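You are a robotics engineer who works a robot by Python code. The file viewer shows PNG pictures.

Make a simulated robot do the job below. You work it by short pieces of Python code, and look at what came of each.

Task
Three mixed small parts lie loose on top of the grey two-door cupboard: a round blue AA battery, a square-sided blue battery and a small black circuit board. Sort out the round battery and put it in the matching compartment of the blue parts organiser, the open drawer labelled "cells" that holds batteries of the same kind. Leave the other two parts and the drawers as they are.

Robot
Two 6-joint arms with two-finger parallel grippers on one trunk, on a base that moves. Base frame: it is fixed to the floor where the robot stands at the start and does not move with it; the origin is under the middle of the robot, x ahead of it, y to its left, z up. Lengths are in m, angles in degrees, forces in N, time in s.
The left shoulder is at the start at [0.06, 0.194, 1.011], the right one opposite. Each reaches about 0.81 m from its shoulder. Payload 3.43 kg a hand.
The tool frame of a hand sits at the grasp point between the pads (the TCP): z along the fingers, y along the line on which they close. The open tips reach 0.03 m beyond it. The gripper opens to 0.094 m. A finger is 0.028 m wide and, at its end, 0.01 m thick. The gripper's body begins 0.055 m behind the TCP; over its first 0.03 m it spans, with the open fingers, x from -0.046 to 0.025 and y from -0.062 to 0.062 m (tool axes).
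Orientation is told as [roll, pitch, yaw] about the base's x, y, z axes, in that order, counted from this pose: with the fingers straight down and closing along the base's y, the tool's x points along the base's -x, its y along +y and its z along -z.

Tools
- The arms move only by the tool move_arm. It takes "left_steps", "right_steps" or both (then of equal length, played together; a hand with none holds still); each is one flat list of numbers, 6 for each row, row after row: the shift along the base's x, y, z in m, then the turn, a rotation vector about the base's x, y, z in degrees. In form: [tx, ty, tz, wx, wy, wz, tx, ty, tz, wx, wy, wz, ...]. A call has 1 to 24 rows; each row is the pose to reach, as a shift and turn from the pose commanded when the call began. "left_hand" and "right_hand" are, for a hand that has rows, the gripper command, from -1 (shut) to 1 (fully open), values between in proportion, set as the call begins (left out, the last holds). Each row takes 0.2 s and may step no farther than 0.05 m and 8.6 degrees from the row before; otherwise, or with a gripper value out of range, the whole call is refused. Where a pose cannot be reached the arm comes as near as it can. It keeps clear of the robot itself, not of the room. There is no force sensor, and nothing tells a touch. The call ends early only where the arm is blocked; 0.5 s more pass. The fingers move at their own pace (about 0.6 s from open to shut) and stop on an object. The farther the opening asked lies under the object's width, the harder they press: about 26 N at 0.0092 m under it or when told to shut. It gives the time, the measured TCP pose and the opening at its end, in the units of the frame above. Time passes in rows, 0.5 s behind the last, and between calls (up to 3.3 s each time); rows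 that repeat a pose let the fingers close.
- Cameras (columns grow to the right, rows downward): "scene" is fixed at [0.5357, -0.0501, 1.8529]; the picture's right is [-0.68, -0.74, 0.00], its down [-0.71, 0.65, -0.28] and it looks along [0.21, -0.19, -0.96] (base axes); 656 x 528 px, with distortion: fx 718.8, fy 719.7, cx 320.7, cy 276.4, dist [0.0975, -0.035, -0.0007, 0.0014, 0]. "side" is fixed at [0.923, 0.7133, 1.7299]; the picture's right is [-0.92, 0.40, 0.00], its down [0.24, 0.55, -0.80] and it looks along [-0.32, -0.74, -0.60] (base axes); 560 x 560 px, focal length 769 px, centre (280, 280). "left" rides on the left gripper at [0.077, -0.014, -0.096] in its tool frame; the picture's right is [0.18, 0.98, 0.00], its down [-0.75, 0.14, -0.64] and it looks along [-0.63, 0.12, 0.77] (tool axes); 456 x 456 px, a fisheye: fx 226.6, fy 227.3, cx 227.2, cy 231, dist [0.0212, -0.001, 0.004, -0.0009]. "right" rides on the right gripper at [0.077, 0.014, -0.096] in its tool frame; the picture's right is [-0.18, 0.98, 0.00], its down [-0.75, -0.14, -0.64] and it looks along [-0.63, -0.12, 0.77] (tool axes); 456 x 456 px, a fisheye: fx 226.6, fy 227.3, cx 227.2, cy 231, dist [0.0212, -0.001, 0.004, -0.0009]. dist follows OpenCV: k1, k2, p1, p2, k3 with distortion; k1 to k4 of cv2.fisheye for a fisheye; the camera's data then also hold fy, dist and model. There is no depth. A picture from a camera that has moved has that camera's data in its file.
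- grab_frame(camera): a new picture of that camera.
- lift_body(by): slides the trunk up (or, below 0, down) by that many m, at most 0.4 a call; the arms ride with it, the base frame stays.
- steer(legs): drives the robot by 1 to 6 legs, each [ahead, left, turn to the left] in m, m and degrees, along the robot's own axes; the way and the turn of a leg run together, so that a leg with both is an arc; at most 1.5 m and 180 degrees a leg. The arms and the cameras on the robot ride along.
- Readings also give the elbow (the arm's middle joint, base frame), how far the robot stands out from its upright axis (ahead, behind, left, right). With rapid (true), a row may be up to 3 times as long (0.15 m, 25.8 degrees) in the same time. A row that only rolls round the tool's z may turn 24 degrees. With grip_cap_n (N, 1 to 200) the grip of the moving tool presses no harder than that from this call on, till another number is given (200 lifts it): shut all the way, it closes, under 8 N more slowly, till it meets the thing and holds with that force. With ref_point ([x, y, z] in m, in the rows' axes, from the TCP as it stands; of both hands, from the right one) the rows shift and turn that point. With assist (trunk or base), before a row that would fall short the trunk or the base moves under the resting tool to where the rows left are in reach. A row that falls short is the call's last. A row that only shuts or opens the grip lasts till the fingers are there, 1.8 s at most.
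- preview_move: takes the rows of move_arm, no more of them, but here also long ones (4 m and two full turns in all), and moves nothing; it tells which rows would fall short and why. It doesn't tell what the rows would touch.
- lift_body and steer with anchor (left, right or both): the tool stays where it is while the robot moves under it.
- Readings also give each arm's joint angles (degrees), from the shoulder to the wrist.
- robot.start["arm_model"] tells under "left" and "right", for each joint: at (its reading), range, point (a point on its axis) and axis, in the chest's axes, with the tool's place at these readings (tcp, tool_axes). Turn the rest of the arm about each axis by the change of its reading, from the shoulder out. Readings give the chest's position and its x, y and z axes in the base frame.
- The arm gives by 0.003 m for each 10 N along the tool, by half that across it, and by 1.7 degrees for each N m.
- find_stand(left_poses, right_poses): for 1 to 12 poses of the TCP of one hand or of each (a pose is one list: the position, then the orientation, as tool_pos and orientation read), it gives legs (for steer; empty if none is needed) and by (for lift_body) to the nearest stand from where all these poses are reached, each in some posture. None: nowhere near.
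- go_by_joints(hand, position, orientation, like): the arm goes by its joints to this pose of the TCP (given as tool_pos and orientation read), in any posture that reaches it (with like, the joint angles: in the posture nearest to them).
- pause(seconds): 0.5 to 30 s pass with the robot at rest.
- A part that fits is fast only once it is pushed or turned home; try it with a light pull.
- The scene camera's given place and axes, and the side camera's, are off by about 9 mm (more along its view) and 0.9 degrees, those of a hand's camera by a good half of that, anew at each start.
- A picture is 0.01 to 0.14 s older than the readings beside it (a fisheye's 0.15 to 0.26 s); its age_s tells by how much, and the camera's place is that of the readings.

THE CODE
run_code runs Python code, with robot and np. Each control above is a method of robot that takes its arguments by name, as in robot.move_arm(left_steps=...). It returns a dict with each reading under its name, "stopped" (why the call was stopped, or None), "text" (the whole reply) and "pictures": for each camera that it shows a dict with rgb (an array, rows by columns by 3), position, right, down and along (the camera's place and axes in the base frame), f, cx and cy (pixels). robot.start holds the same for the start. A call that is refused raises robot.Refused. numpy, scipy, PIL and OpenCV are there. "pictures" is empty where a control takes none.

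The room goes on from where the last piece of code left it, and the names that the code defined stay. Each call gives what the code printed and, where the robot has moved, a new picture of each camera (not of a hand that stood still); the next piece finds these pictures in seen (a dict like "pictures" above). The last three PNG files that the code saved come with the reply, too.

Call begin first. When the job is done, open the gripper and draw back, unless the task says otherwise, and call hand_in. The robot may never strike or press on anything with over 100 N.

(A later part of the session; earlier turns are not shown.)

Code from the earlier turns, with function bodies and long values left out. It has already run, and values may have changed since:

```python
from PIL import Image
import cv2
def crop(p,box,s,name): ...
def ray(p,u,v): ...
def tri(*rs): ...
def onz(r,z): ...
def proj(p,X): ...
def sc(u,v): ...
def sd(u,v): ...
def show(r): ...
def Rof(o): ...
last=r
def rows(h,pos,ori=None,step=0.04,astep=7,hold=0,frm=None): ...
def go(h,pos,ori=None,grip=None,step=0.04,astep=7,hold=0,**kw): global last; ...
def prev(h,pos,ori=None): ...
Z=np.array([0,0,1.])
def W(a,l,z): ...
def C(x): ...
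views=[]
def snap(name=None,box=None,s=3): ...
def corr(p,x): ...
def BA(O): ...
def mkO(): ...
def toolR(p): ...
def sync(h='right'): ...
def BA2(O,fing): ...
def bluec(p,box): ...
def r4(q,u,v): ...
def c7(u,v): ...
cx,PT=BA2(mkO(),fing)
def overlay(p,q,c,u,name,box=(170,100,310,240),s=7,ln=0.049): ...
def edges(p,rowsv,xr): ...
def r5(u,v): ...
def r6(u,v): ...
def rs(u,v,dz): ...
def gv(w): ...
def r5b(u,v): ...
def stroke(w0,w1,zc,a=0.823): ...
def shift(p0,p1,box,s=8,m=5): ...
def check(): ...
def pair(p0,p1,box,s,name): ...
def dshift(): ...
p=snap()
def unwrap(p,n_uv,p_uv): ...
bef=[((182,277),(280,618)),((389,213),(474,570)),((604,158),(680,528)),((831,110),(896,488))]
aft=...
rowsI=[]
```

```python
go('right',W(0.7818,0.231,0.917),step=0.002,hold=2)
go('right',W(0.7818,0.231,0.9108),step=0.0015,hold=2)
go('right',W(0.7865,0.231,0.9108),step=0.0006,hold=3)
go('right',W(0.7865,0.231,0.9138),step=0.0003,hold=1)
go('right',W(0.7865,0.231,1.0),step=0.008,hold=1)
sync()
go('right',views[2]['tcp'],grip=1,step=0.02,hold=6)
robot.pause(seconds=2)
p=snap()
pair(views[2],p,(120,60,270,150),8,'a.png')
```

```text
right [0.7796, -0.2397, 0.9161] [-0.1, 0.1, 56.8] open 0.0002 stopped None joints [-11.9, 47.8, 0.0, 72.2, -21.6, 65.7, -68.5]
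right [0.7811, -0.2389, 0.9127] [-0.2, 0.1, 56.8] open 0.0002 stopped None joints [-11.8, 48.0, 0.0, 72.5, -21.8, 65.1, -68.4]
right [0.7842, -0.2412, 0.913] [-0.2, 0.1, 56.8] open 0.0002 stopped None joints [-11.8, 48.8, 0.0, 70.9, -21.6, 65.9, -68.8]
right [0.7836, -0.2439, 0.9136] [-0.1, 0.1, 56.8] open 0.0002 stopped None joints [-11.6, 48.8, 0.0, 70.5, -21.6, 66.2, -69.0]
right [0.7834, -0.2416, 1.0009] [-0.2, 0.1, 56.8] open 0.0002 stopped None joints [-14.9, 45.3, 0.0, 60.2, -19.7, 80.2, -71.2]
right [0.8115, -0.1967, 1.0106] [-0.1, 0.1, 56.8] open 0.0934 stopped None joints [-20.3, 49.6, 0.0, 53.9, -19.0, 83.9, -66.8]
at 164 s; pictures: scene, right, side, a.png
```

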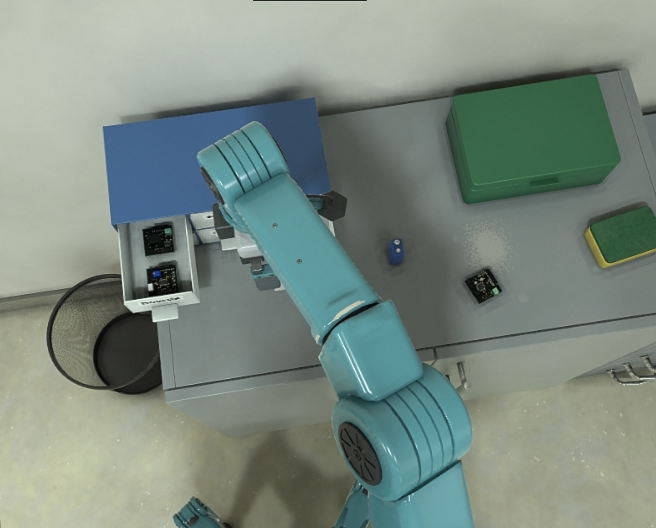

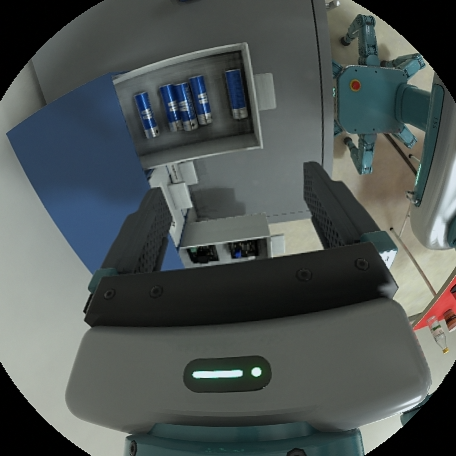

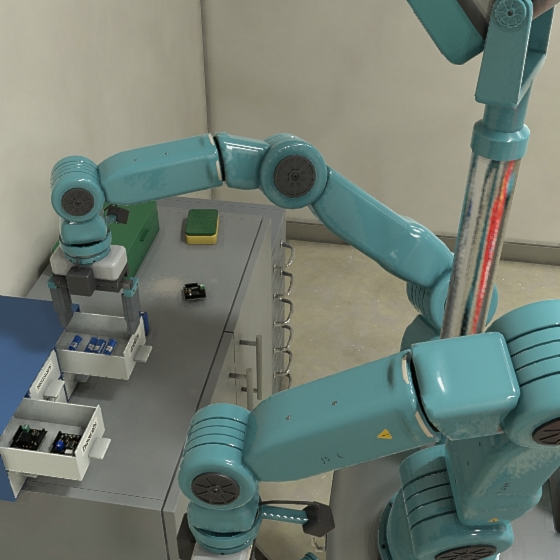

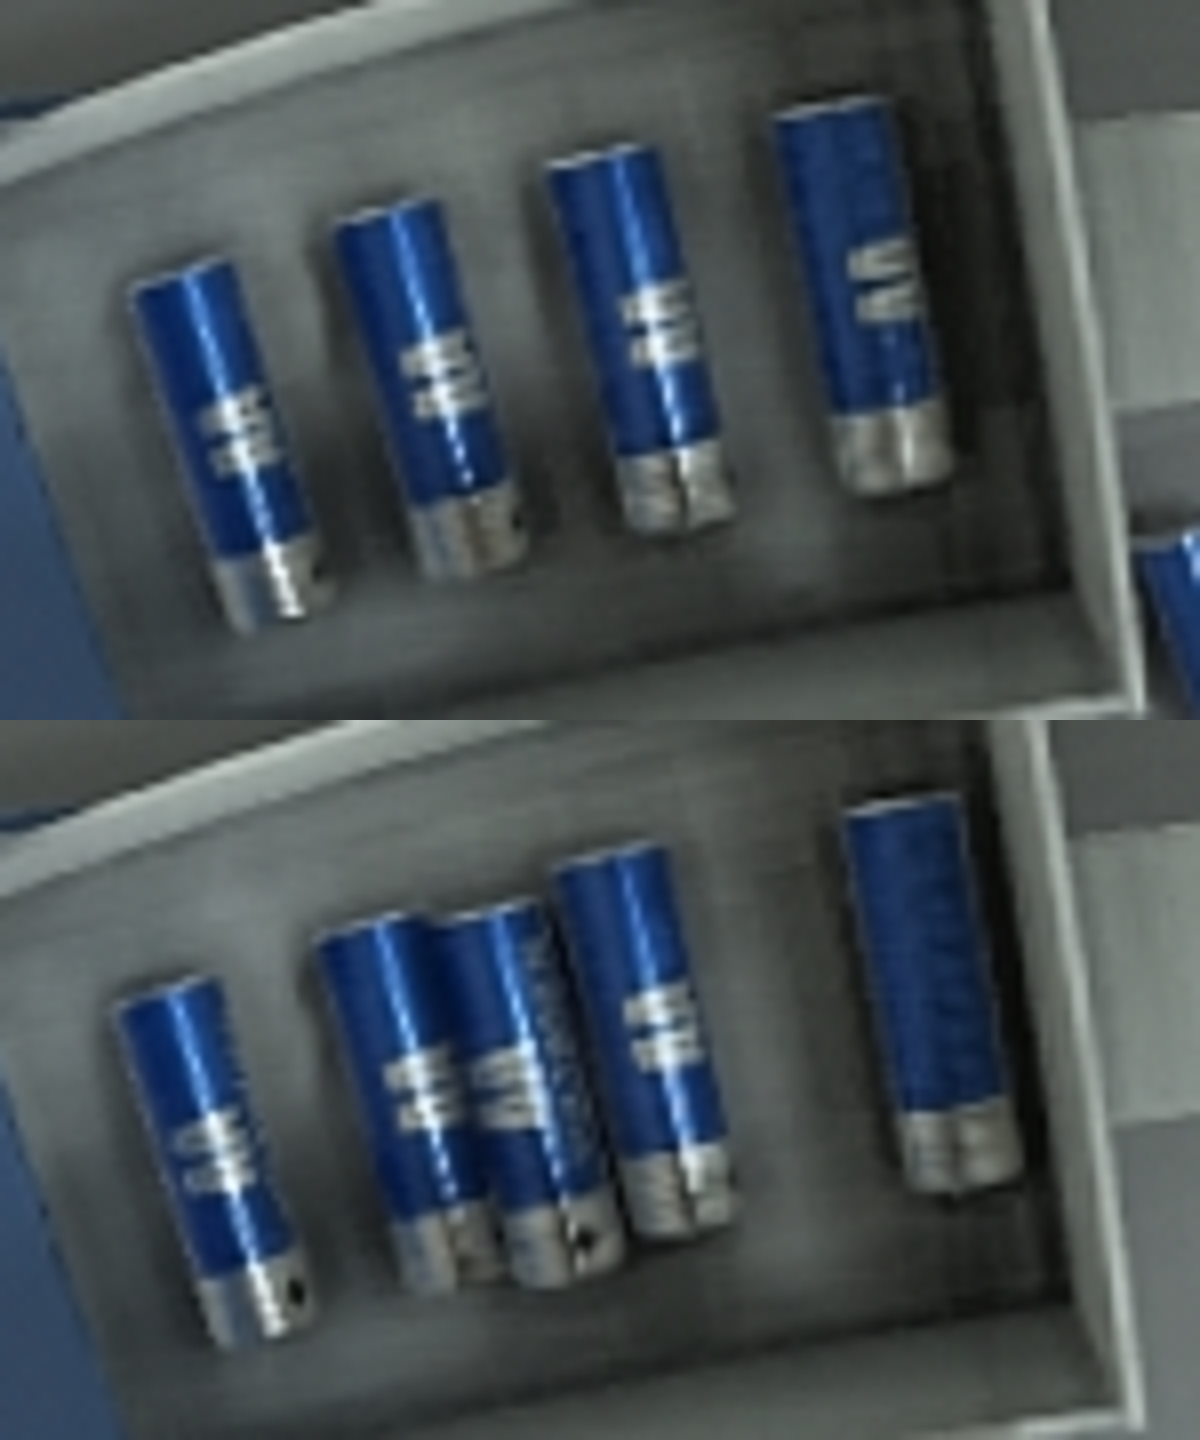

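```python
print('wall',[onz(r5b(*uv),0.002)[:2] for uv in [(715,300),(750,870)]],'floor',onz(r5b(652,288),0.051))
print('tips',[onz(r5b(*uv),0.029)[:2] for uv in [(450,473),(555,457),(425,495),(580,475)]])
sync()
go('right',W(0.780,0.231,0.99),grip=-1,step=0.02,hold=6)
go('right',W(0.780,0.231,0.919),step=0.006,hold=2)
snap('c.png',(130,80,330,280),5)
print(C(np.array(last['right_tool_pos'])),dshift())
```

```text
wall [array([0.0403, 0.0245]), array([-0.0346,  0.024 ])] floor [0.0273 0.0232 0.051 ]
tips [array([ 0.0144, -0.0066]), array([0.0143, 0.0067]), array([ 0.012 , -0.0103]), array([0.0113, 0.0094])]
right [0.7776, -0.2369, 0.9879] [-0.1, 0.1, 56.8] open 0.0 stopped None joints [-14.8, 44.0, 0.0, 65.1, -20.0, 76.9, -70.0]
right [0.7796, -0.236, 0.9177] [-0.1, 0.1, 56.7] open 0.0 stopped None joints [-12.3, 47.4, 0.0, 72.7, -21.6, 65.7, -68.1]
[0.7808 0.2321 0.9177] (array([-0.125,  0.   ]), 0.95)
at 168 s; pictures: scene, right, side, c.png
```

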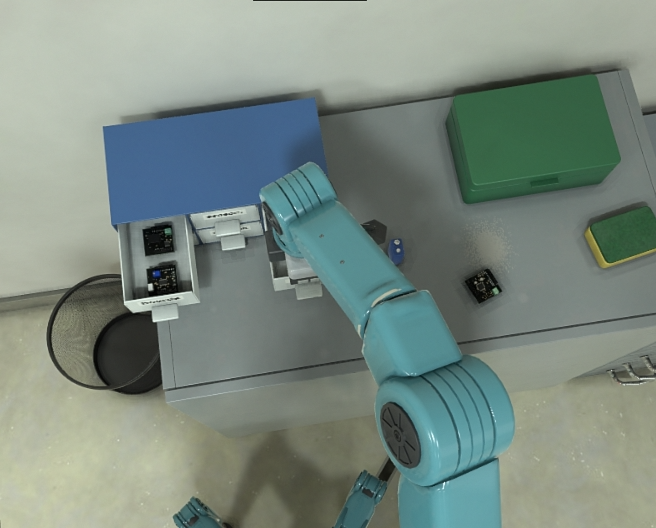

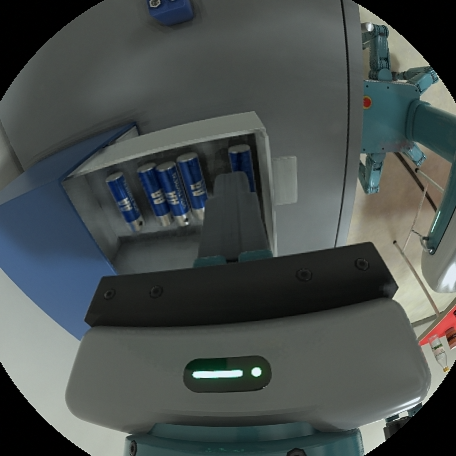

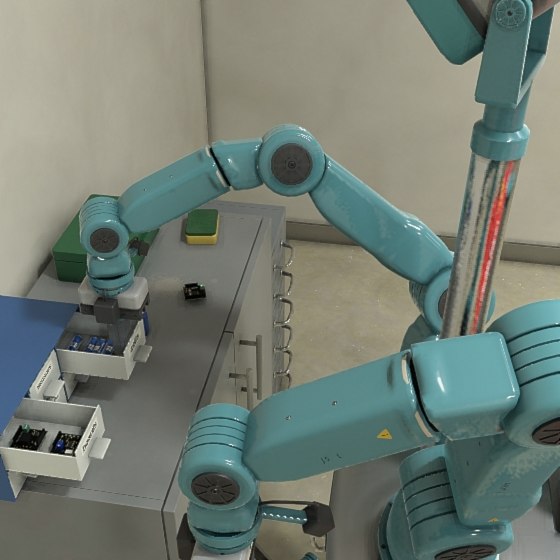

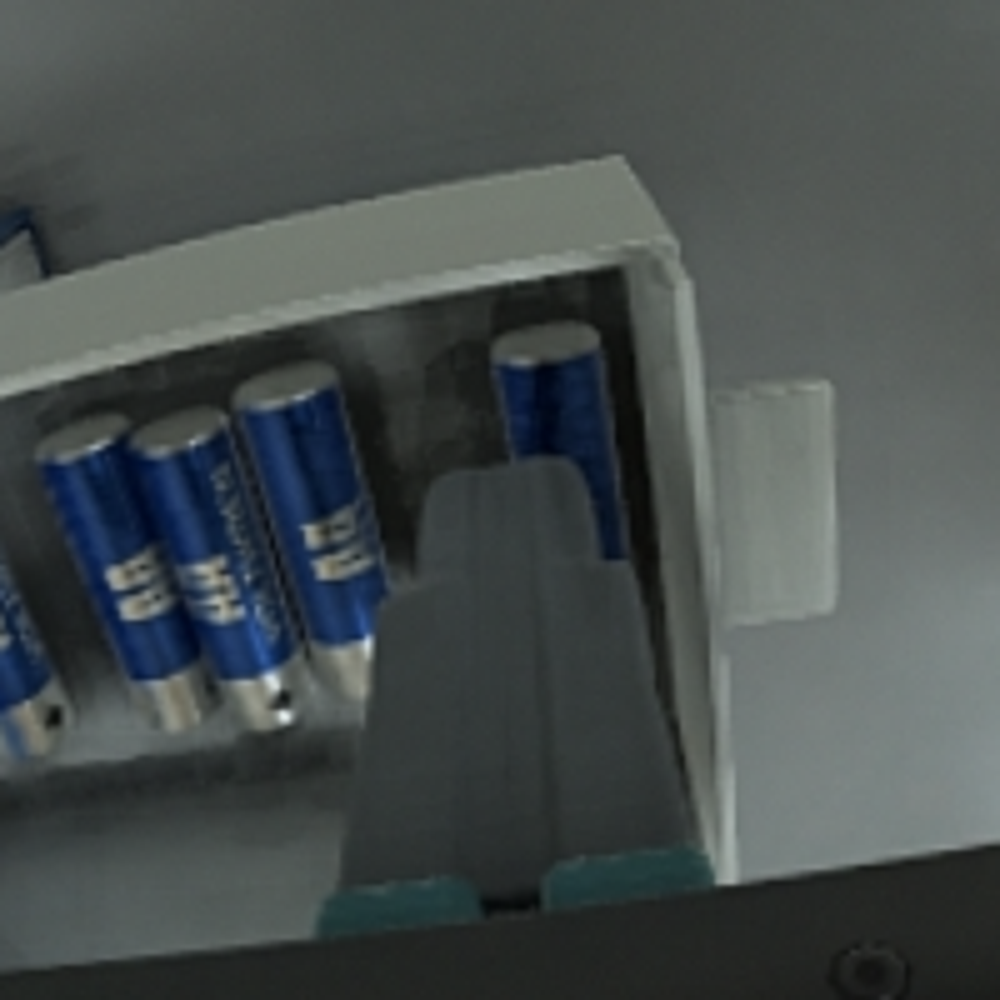

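```python
print(onz(r5b(547,343),0.042))
def roll(a0,a1,zc):
    go('right',W(a0,0.231,0.917),step=0.002,hold=2)
    go('right',W(a0,0.231,zc),step=0.0015,hold=2)
    snap('c.png',(130,80,330,280),5)
    go('right',W(a1,0.231,zc),step=0.0006,hold=3)
    snap('b.png',(130,80,330,280),5)
    go('right',W(a1,0.231,zc+0.003),step=0.0003,hold=1)
    go('right',W(a1,0.231,0.919),step=0.002,hold=5)
    snap('a.png',(130,80,330,280),5)
    print(dshift())
roll(0.7738,0.7778,0.9125)
```

```text
[0.0248 0.0079 0.042 ]
right [0.7747, -0.2318, 0.9168] [-0.1, 0.1, 56.8] open 0.0 stopped None joints [-12.3, 46.3, 0.0, 75.2, -21.9, 64.4, -67.5]
right [0.7742, -0.2321, 0.9129] [-0.1, 0.1, 56.8] open 0.0 stopped None joints [-12.2, 46.6, 0.0, 75.4, -22.0, 63.9, -67.4]
right [0.7755, -0.235, 0.9125] [-0.1, 0.1, 56.7] open 0.0 stopped None joints [-12.1, 47.3, 0.0, 73.9, -21.8, 64.6, -67.8]
right [0.7781, -0.2366, 0.9142] [-0.1, 0.1, 56.8] open 0.0 stopped None joints [-12.1, 47.3, 0.0, 73.5, -21.8, 65.1, -68.0]
right [0.7769, -0.2361, 0.9192] [-0.1, 0.1, 56.8] open 0.0 stopped None joints [-12.3, 47.0, 0.0, 73.2, -21.7, 65.6, -68.1]
(array([-0.125,  0.125]), 0.95)
at 177 s; pictures: scene, side, c.png, b.png, a.png
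```

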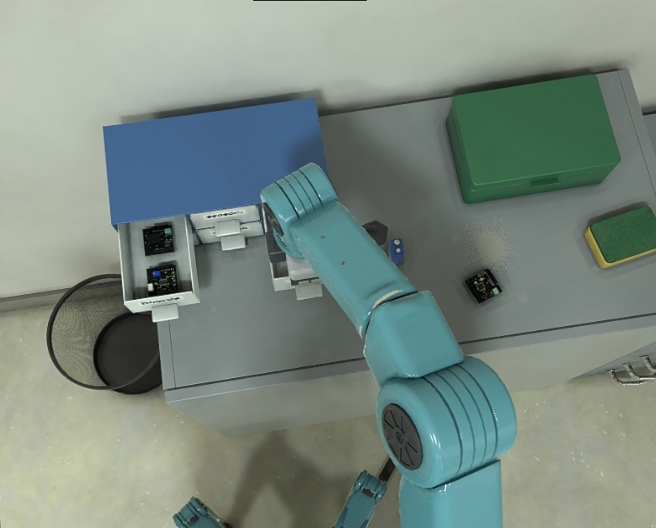

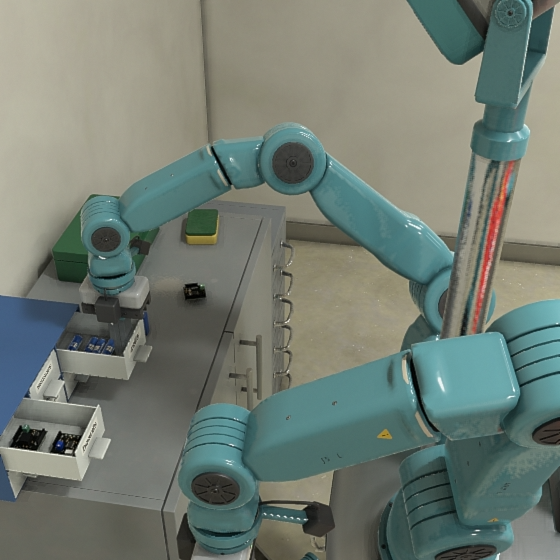

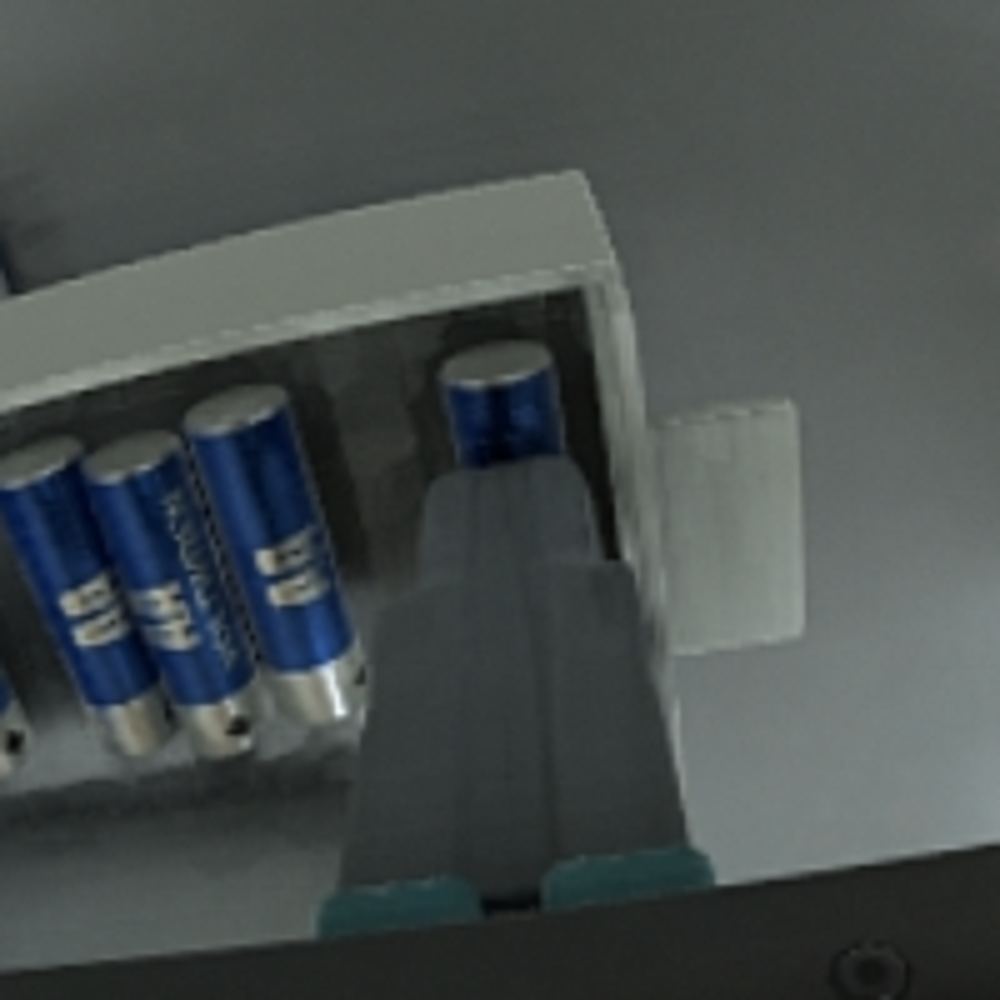

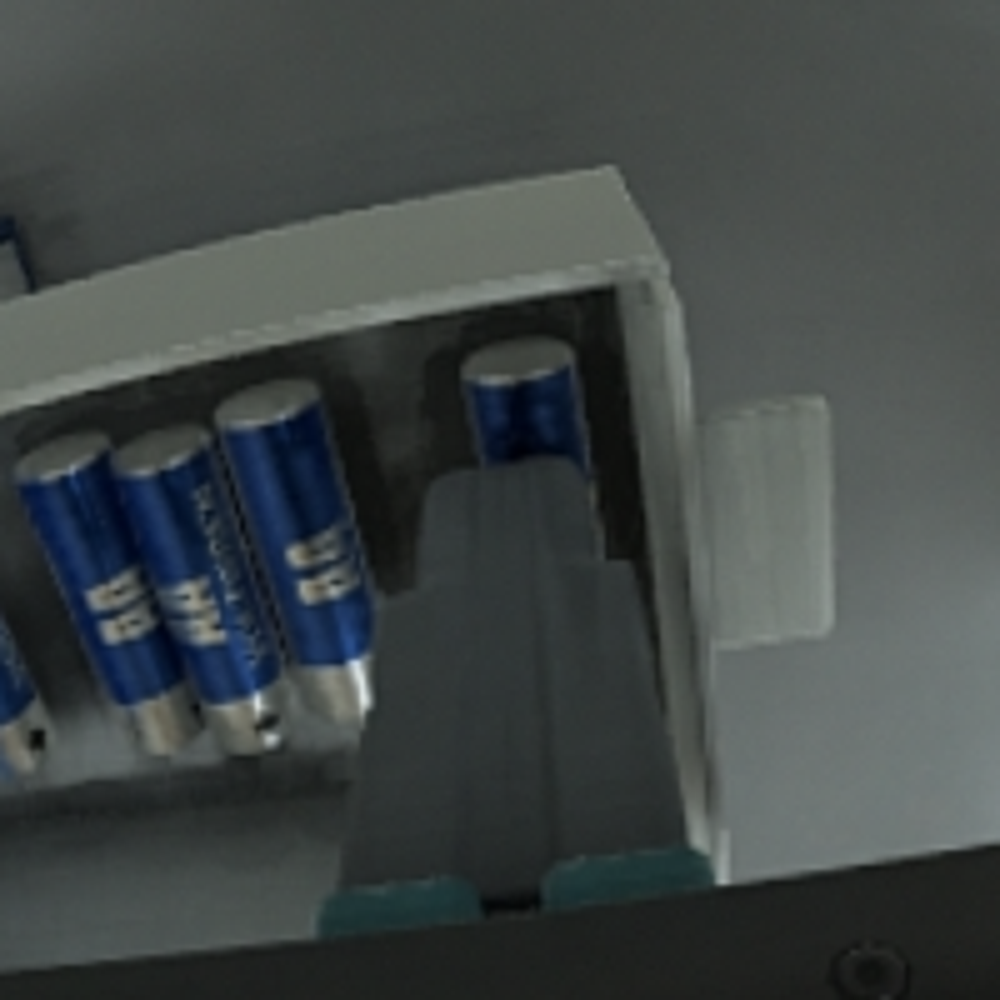

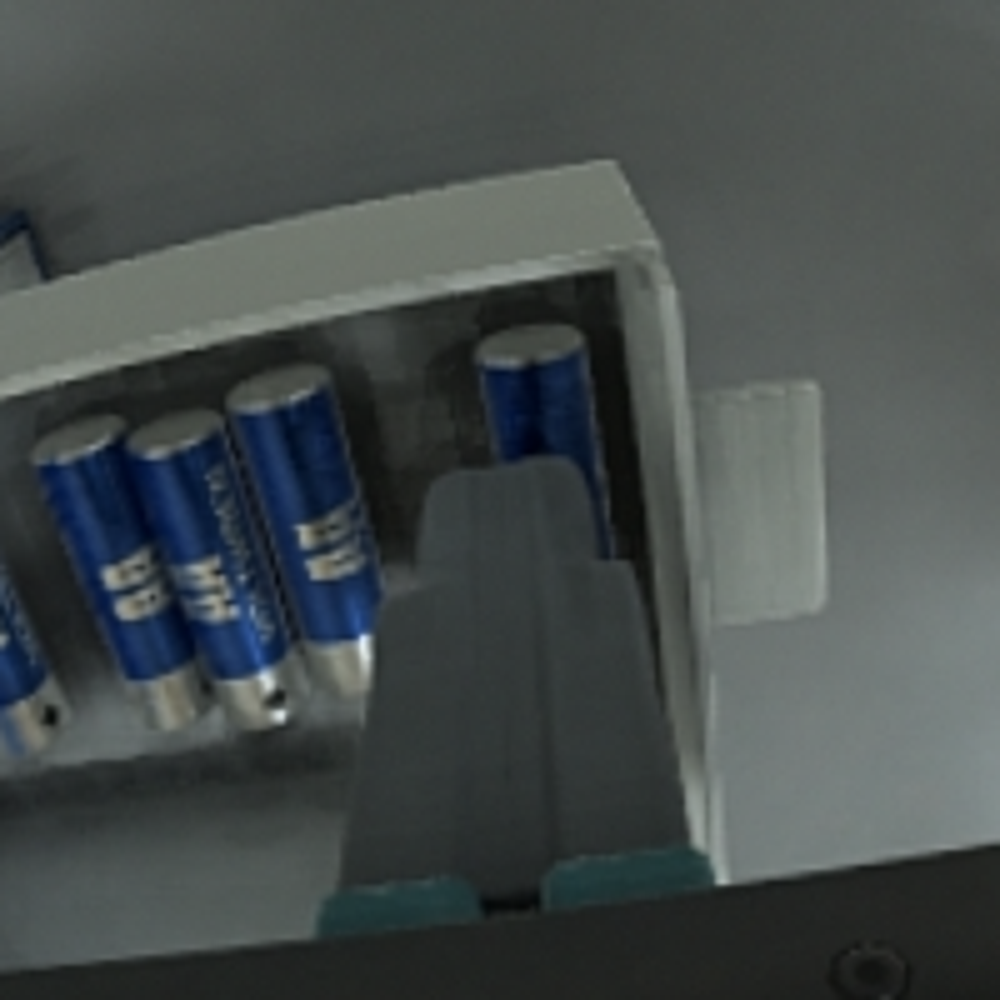

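```python
roll(0.7736,0.7803,0.9120)
```

```text
right [0.7743, -0.2331, 0.9168] [-0.1, 0.1, 56.8] open 0.0 stopped None joints [-12.3, 46.5, 0.0, 74.9, -21.9, 64.6, -67.6]
right [0.7735, -0.2337, 0.9126] [-0.2, 0.1, 56.7] open 0.0 stopped None joints [-12.1, 46.7, 0.0, 75.2, -22.0, 64.0, -67.5]
right [0.7792, -0.2364, 0.9124] [-0.1, 0.1, 56.8] open 0.0 stopped None joints [-12.0, 47.8, 0.0, 73.0, -21.8, 65.0, -68.1]
right [0.7783, -0.2365, 0.915] [-0.1, 0.1, 56.8] open 0.0 stopped None joints [-12.0, 47.7, 0.0, 72.7, -21.7, 65.3, -68.2]
right [0.7792, -0.2379, 0.9179] [-0.1, 0.1, 56.8] open 0.0 stopped None joints [-12.2, 47.5, 0.0, 72.4, -21.6, 65.9, -68.2]
(array([-0.125,  0.125]), 0.95)
at 187 s; pictures: scene, side, c.png, b.png, a.png
```

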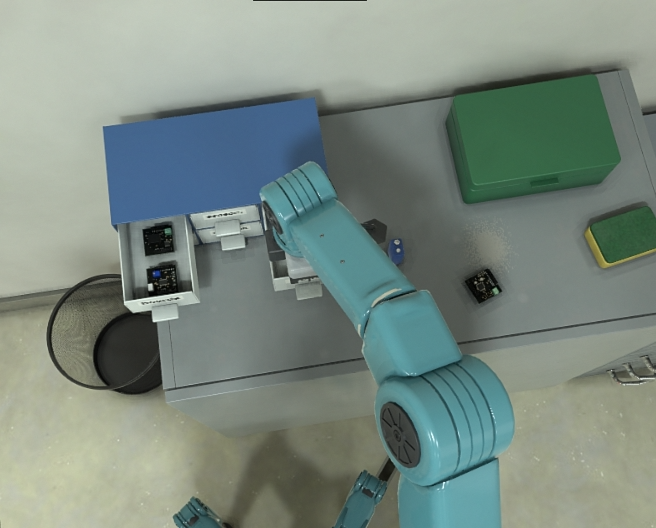

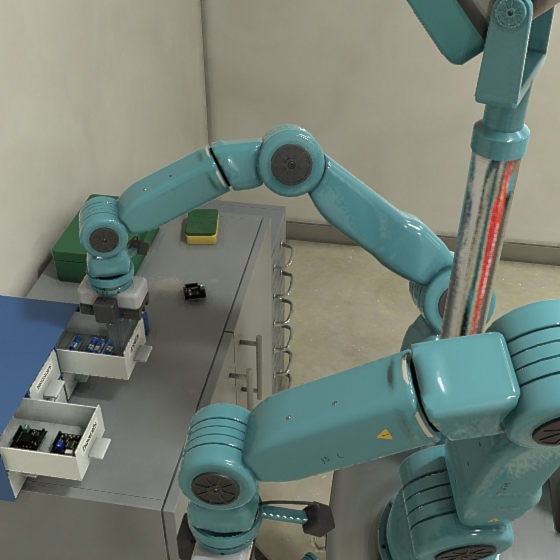

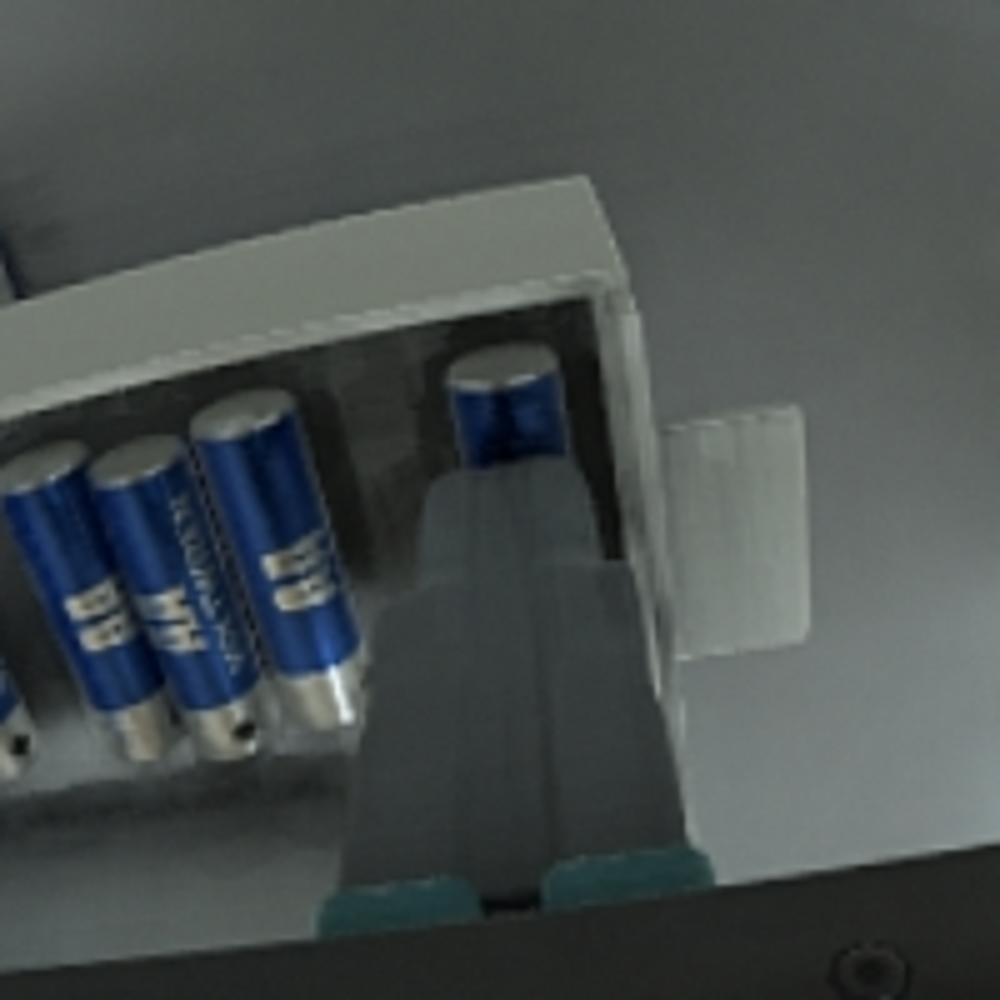

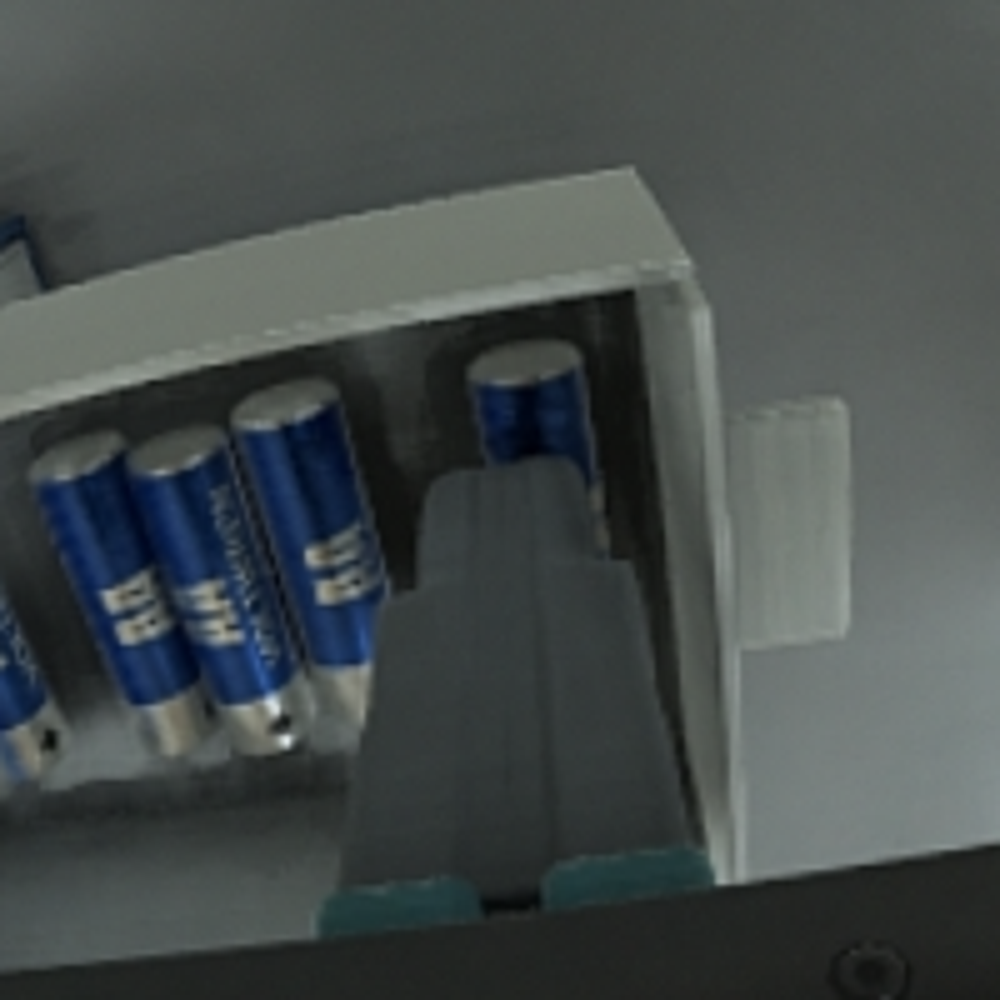

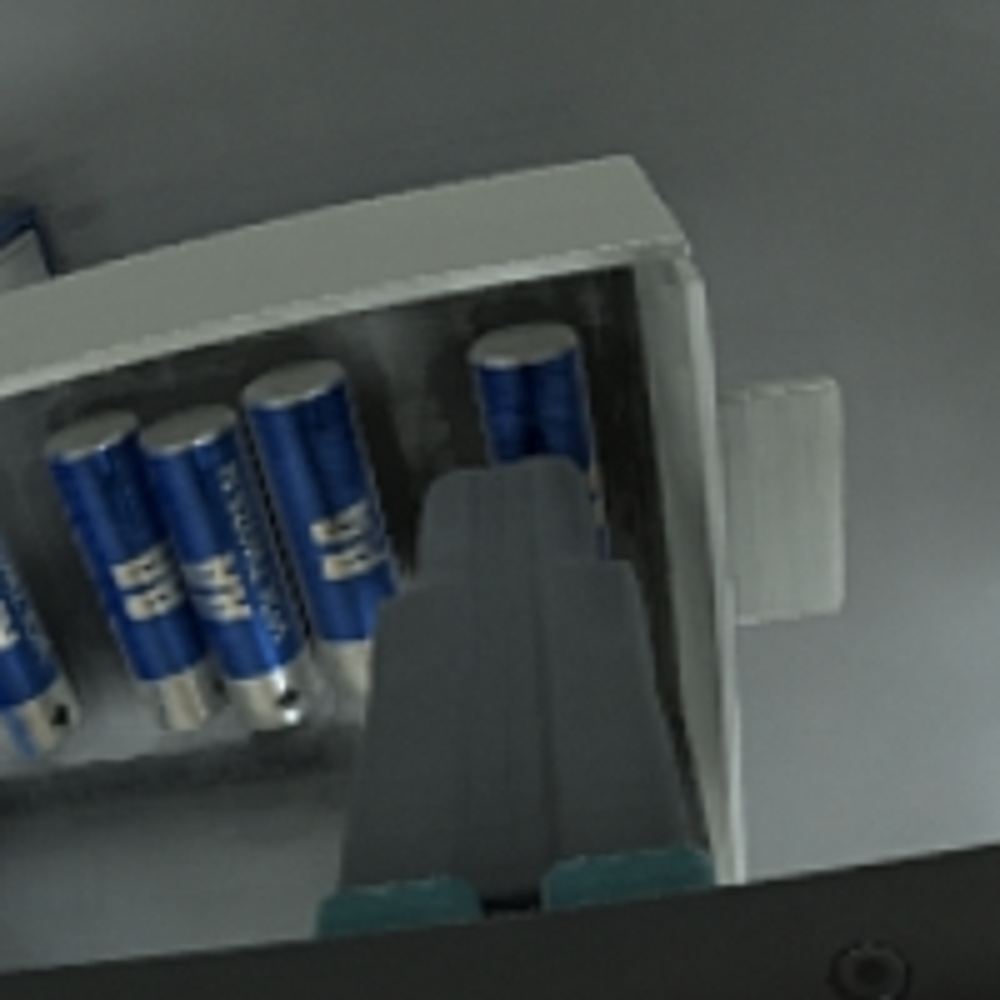

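```python
roll(0.7736,0.7822,0.9120)
```

```text
right [0.7719, -0.2329, 0.917] [-0.1, 0.1, 56.7] open 0.0 stopped None joints [-12.3, 46.1, 0.0, 75.4, -21.9, 64.3, -67.5]
right [0.7736, -0.2329, 0.9127] [-0.1, 0.1, 56.8] open 0.0 stopped None joints [-12.1, 46.5, 0.0, 75.7, -22.0, 63.8, -67.4]
right [0.7807, -0.2382, 0.9118] [-0.1, 0.1, 56.8] open 0.0 stopped None joints [-11.9, 48.2, 0.0, 72.1, -21.7, 65.5, -68.4]
right [0.7816, -0.2376, 0.9144] [-0.1, 0.1, 56.8] open 0.0 stopped None joints [-12.0, 48.2, 0.0, 71.9, -21.7, 65.6, -68.4]
right [0.7814, -0.2379, 0.9194] [-0.1, 0.1, 56.8] open 0.0 stopped None joints [-12.1, 47.9, 0.0, 71.6, -21.6, 66.3, -68.5]
(array([0.25 , 0.125]), 0.95)
at 198 s; pictures: scene, side, c.png, b.png, a.png
```

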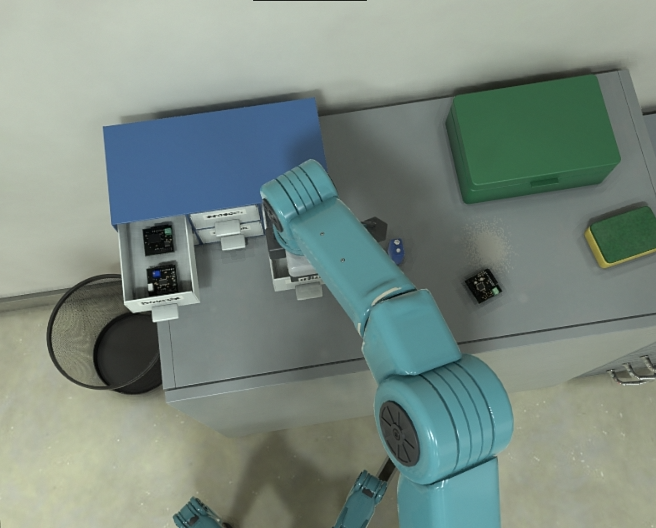

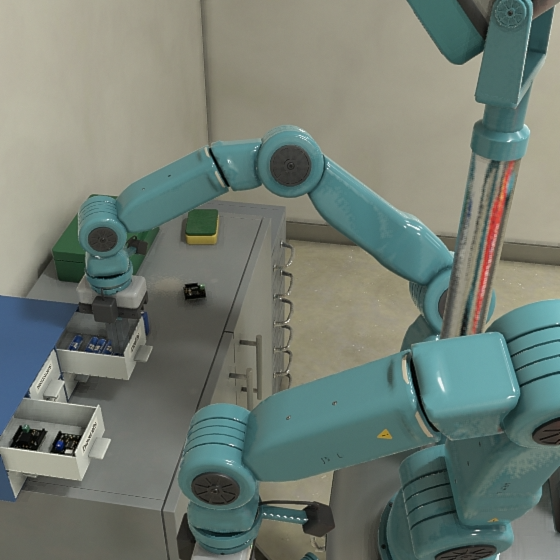

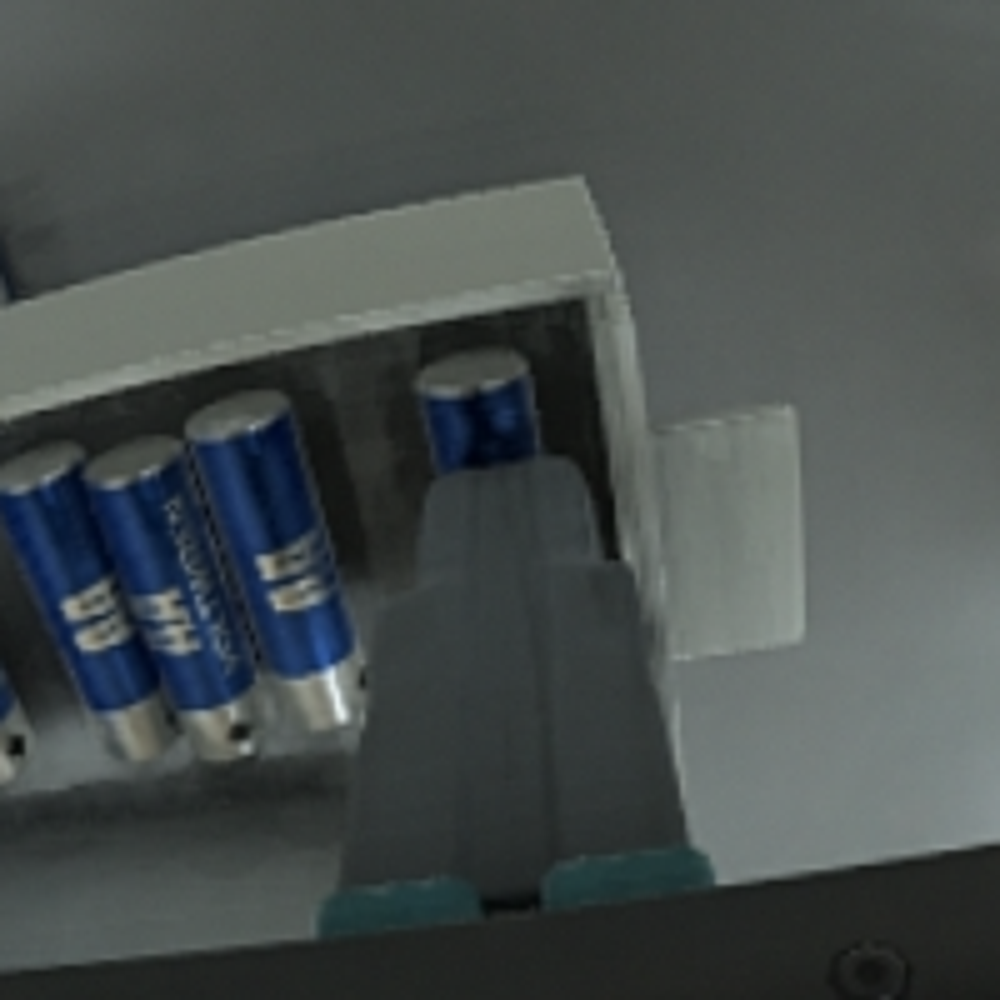

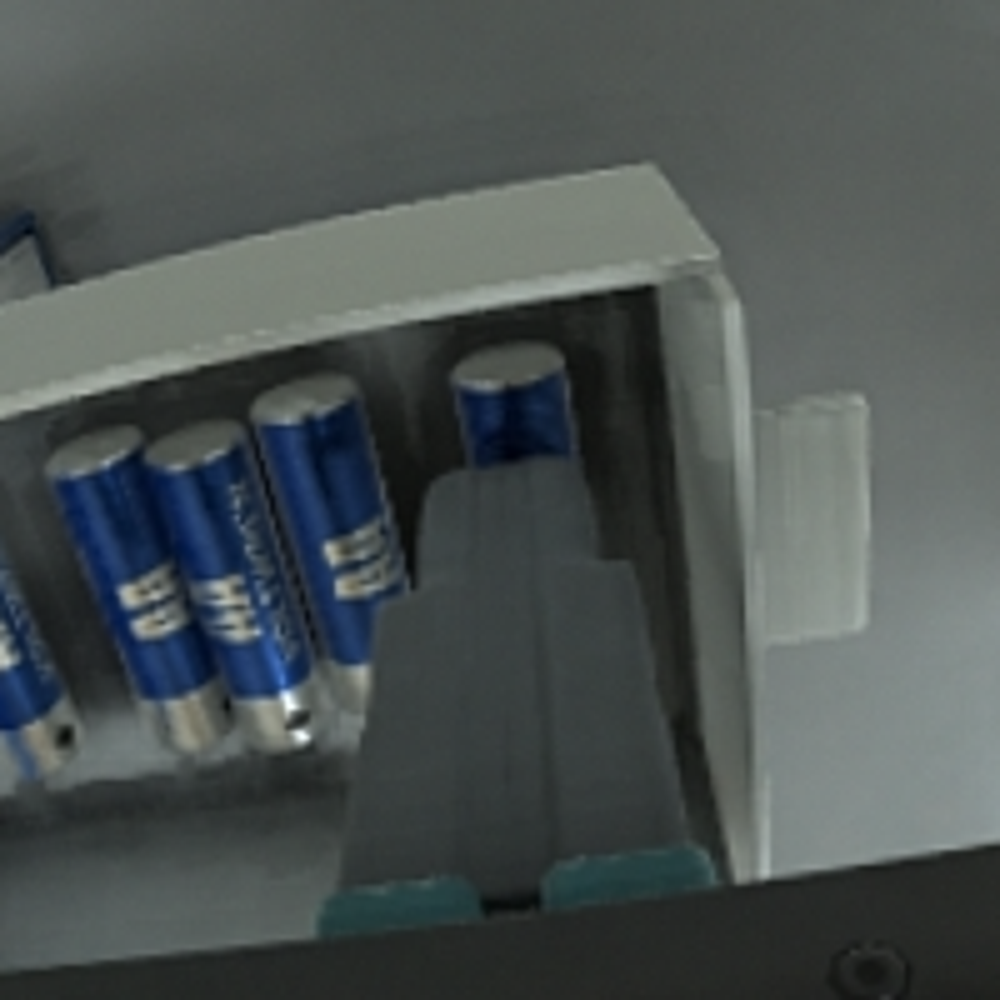

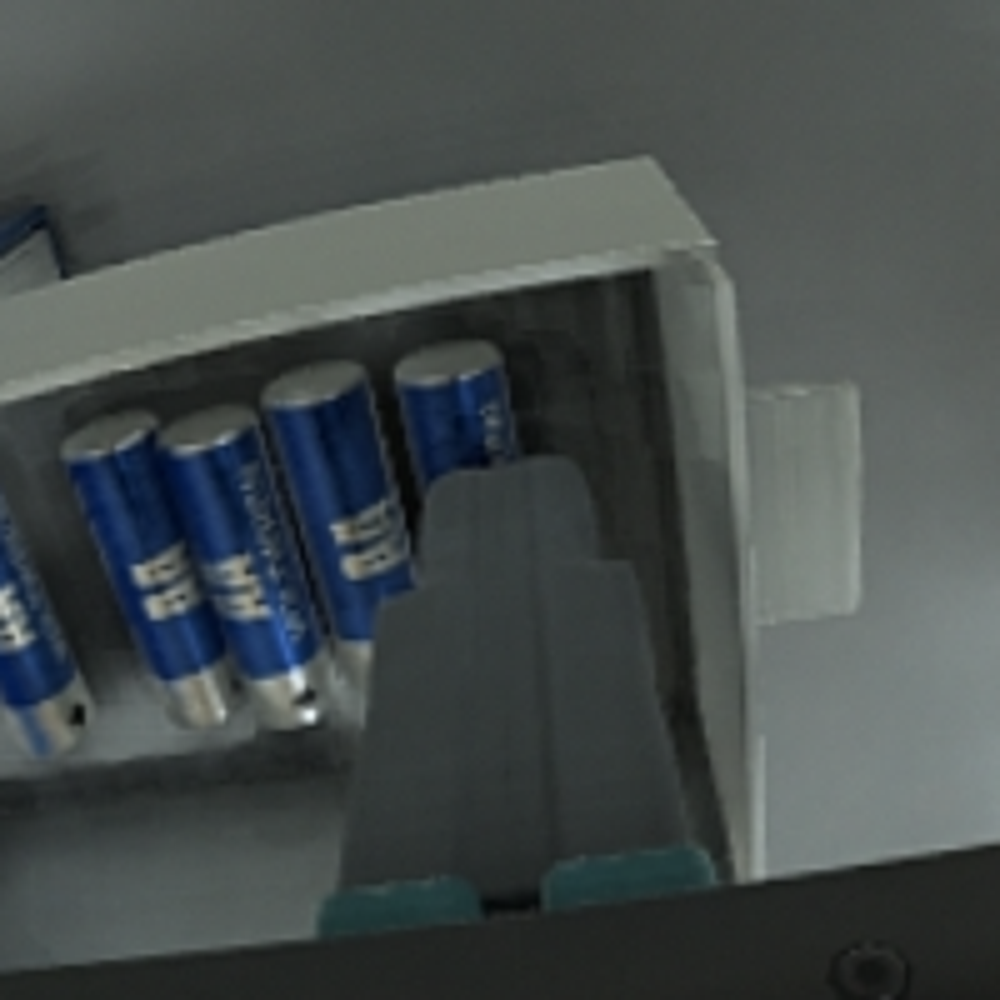

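```python
robot.pause(seconds=3)
p=snap('a.png',(130,80,330,280),5)
print(onz(r5b(448,363),0.043),onz(r5b(314,385),0.043))
```

```text
[ 0.024  -0.0053  0.043 ] [ 0.0246 -0.0236  0.043 ]
at 201 s; pictures: scene, side, a.png
```

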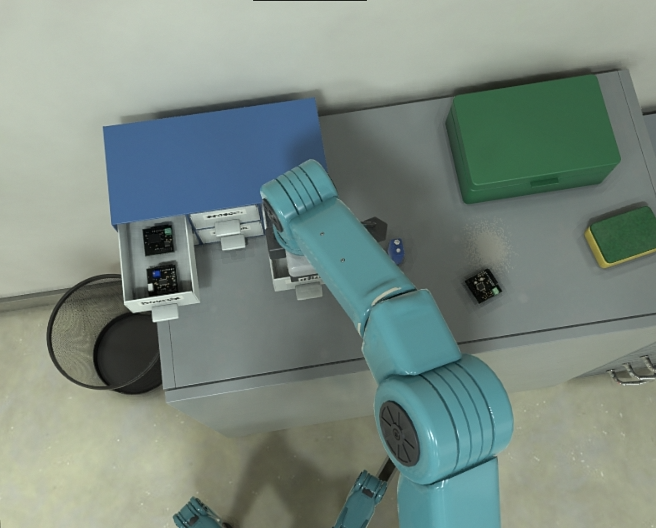

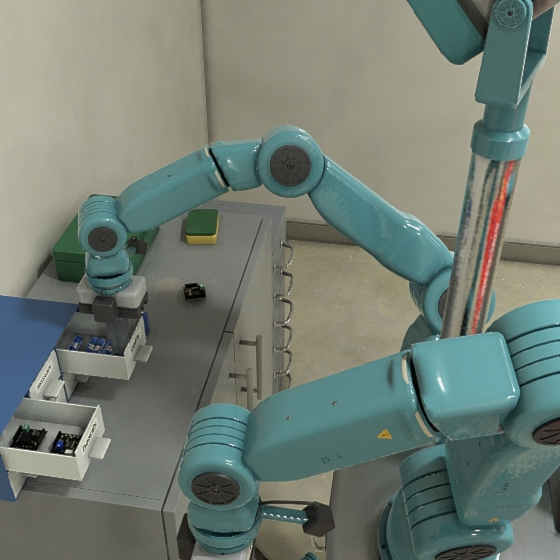

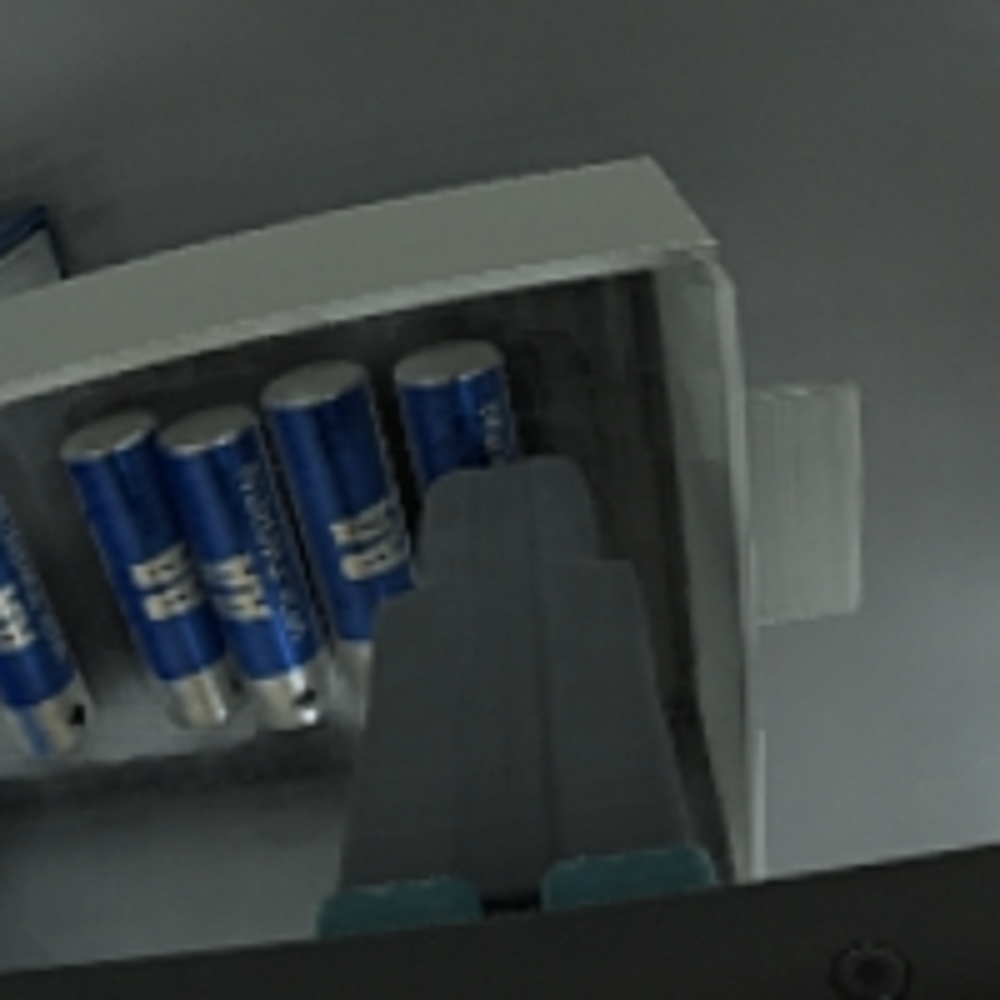

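```python
roll(0.7905,0.7785,0.9122)
```

```text
right [0.7879, -0.2426, 0.9176] [-0.1, 0.1, 56.7] open 0.0 stopped None joints [-11.9, 49.5, 0.0, 68.6, -21.4, 67.5, -69.3]
right [0.7886, -0.2433, 0.9129] [-0.1, 0.1, 56.8] open 0.0 stopped None joints [-11.7, 49.8, 0.0, 68.9, -21.5, 66.8, -69.1]
right [0.7783, -0.2366, 0.9128] [-0.1, 0.1, 56.7] open 0.0 stopped None joints [-12.0, 47.5, 0.0, 73.6, -21.8, 64.7, -67.9]
right [0.7773, -0.2363, 0.9159] [-0.1, 0.1, 56.8] open 0.0 stopped None joints [-12.1, 47.3, 0.0, 73.5, -21.8, 65.0, -68.0]
right [0.7769, -0.2353, 0.9181] [-0.1, 0.1, 56.8] open 0.0 stopped None joints [-12.2, 47.1, 0.0, 73.3, -21.7, 65.5, -68.1]
(array([0.25 , 0.125]), 0.95)
at 212 s; pictures: scene, right, side, c.png, b.png, a.png
```

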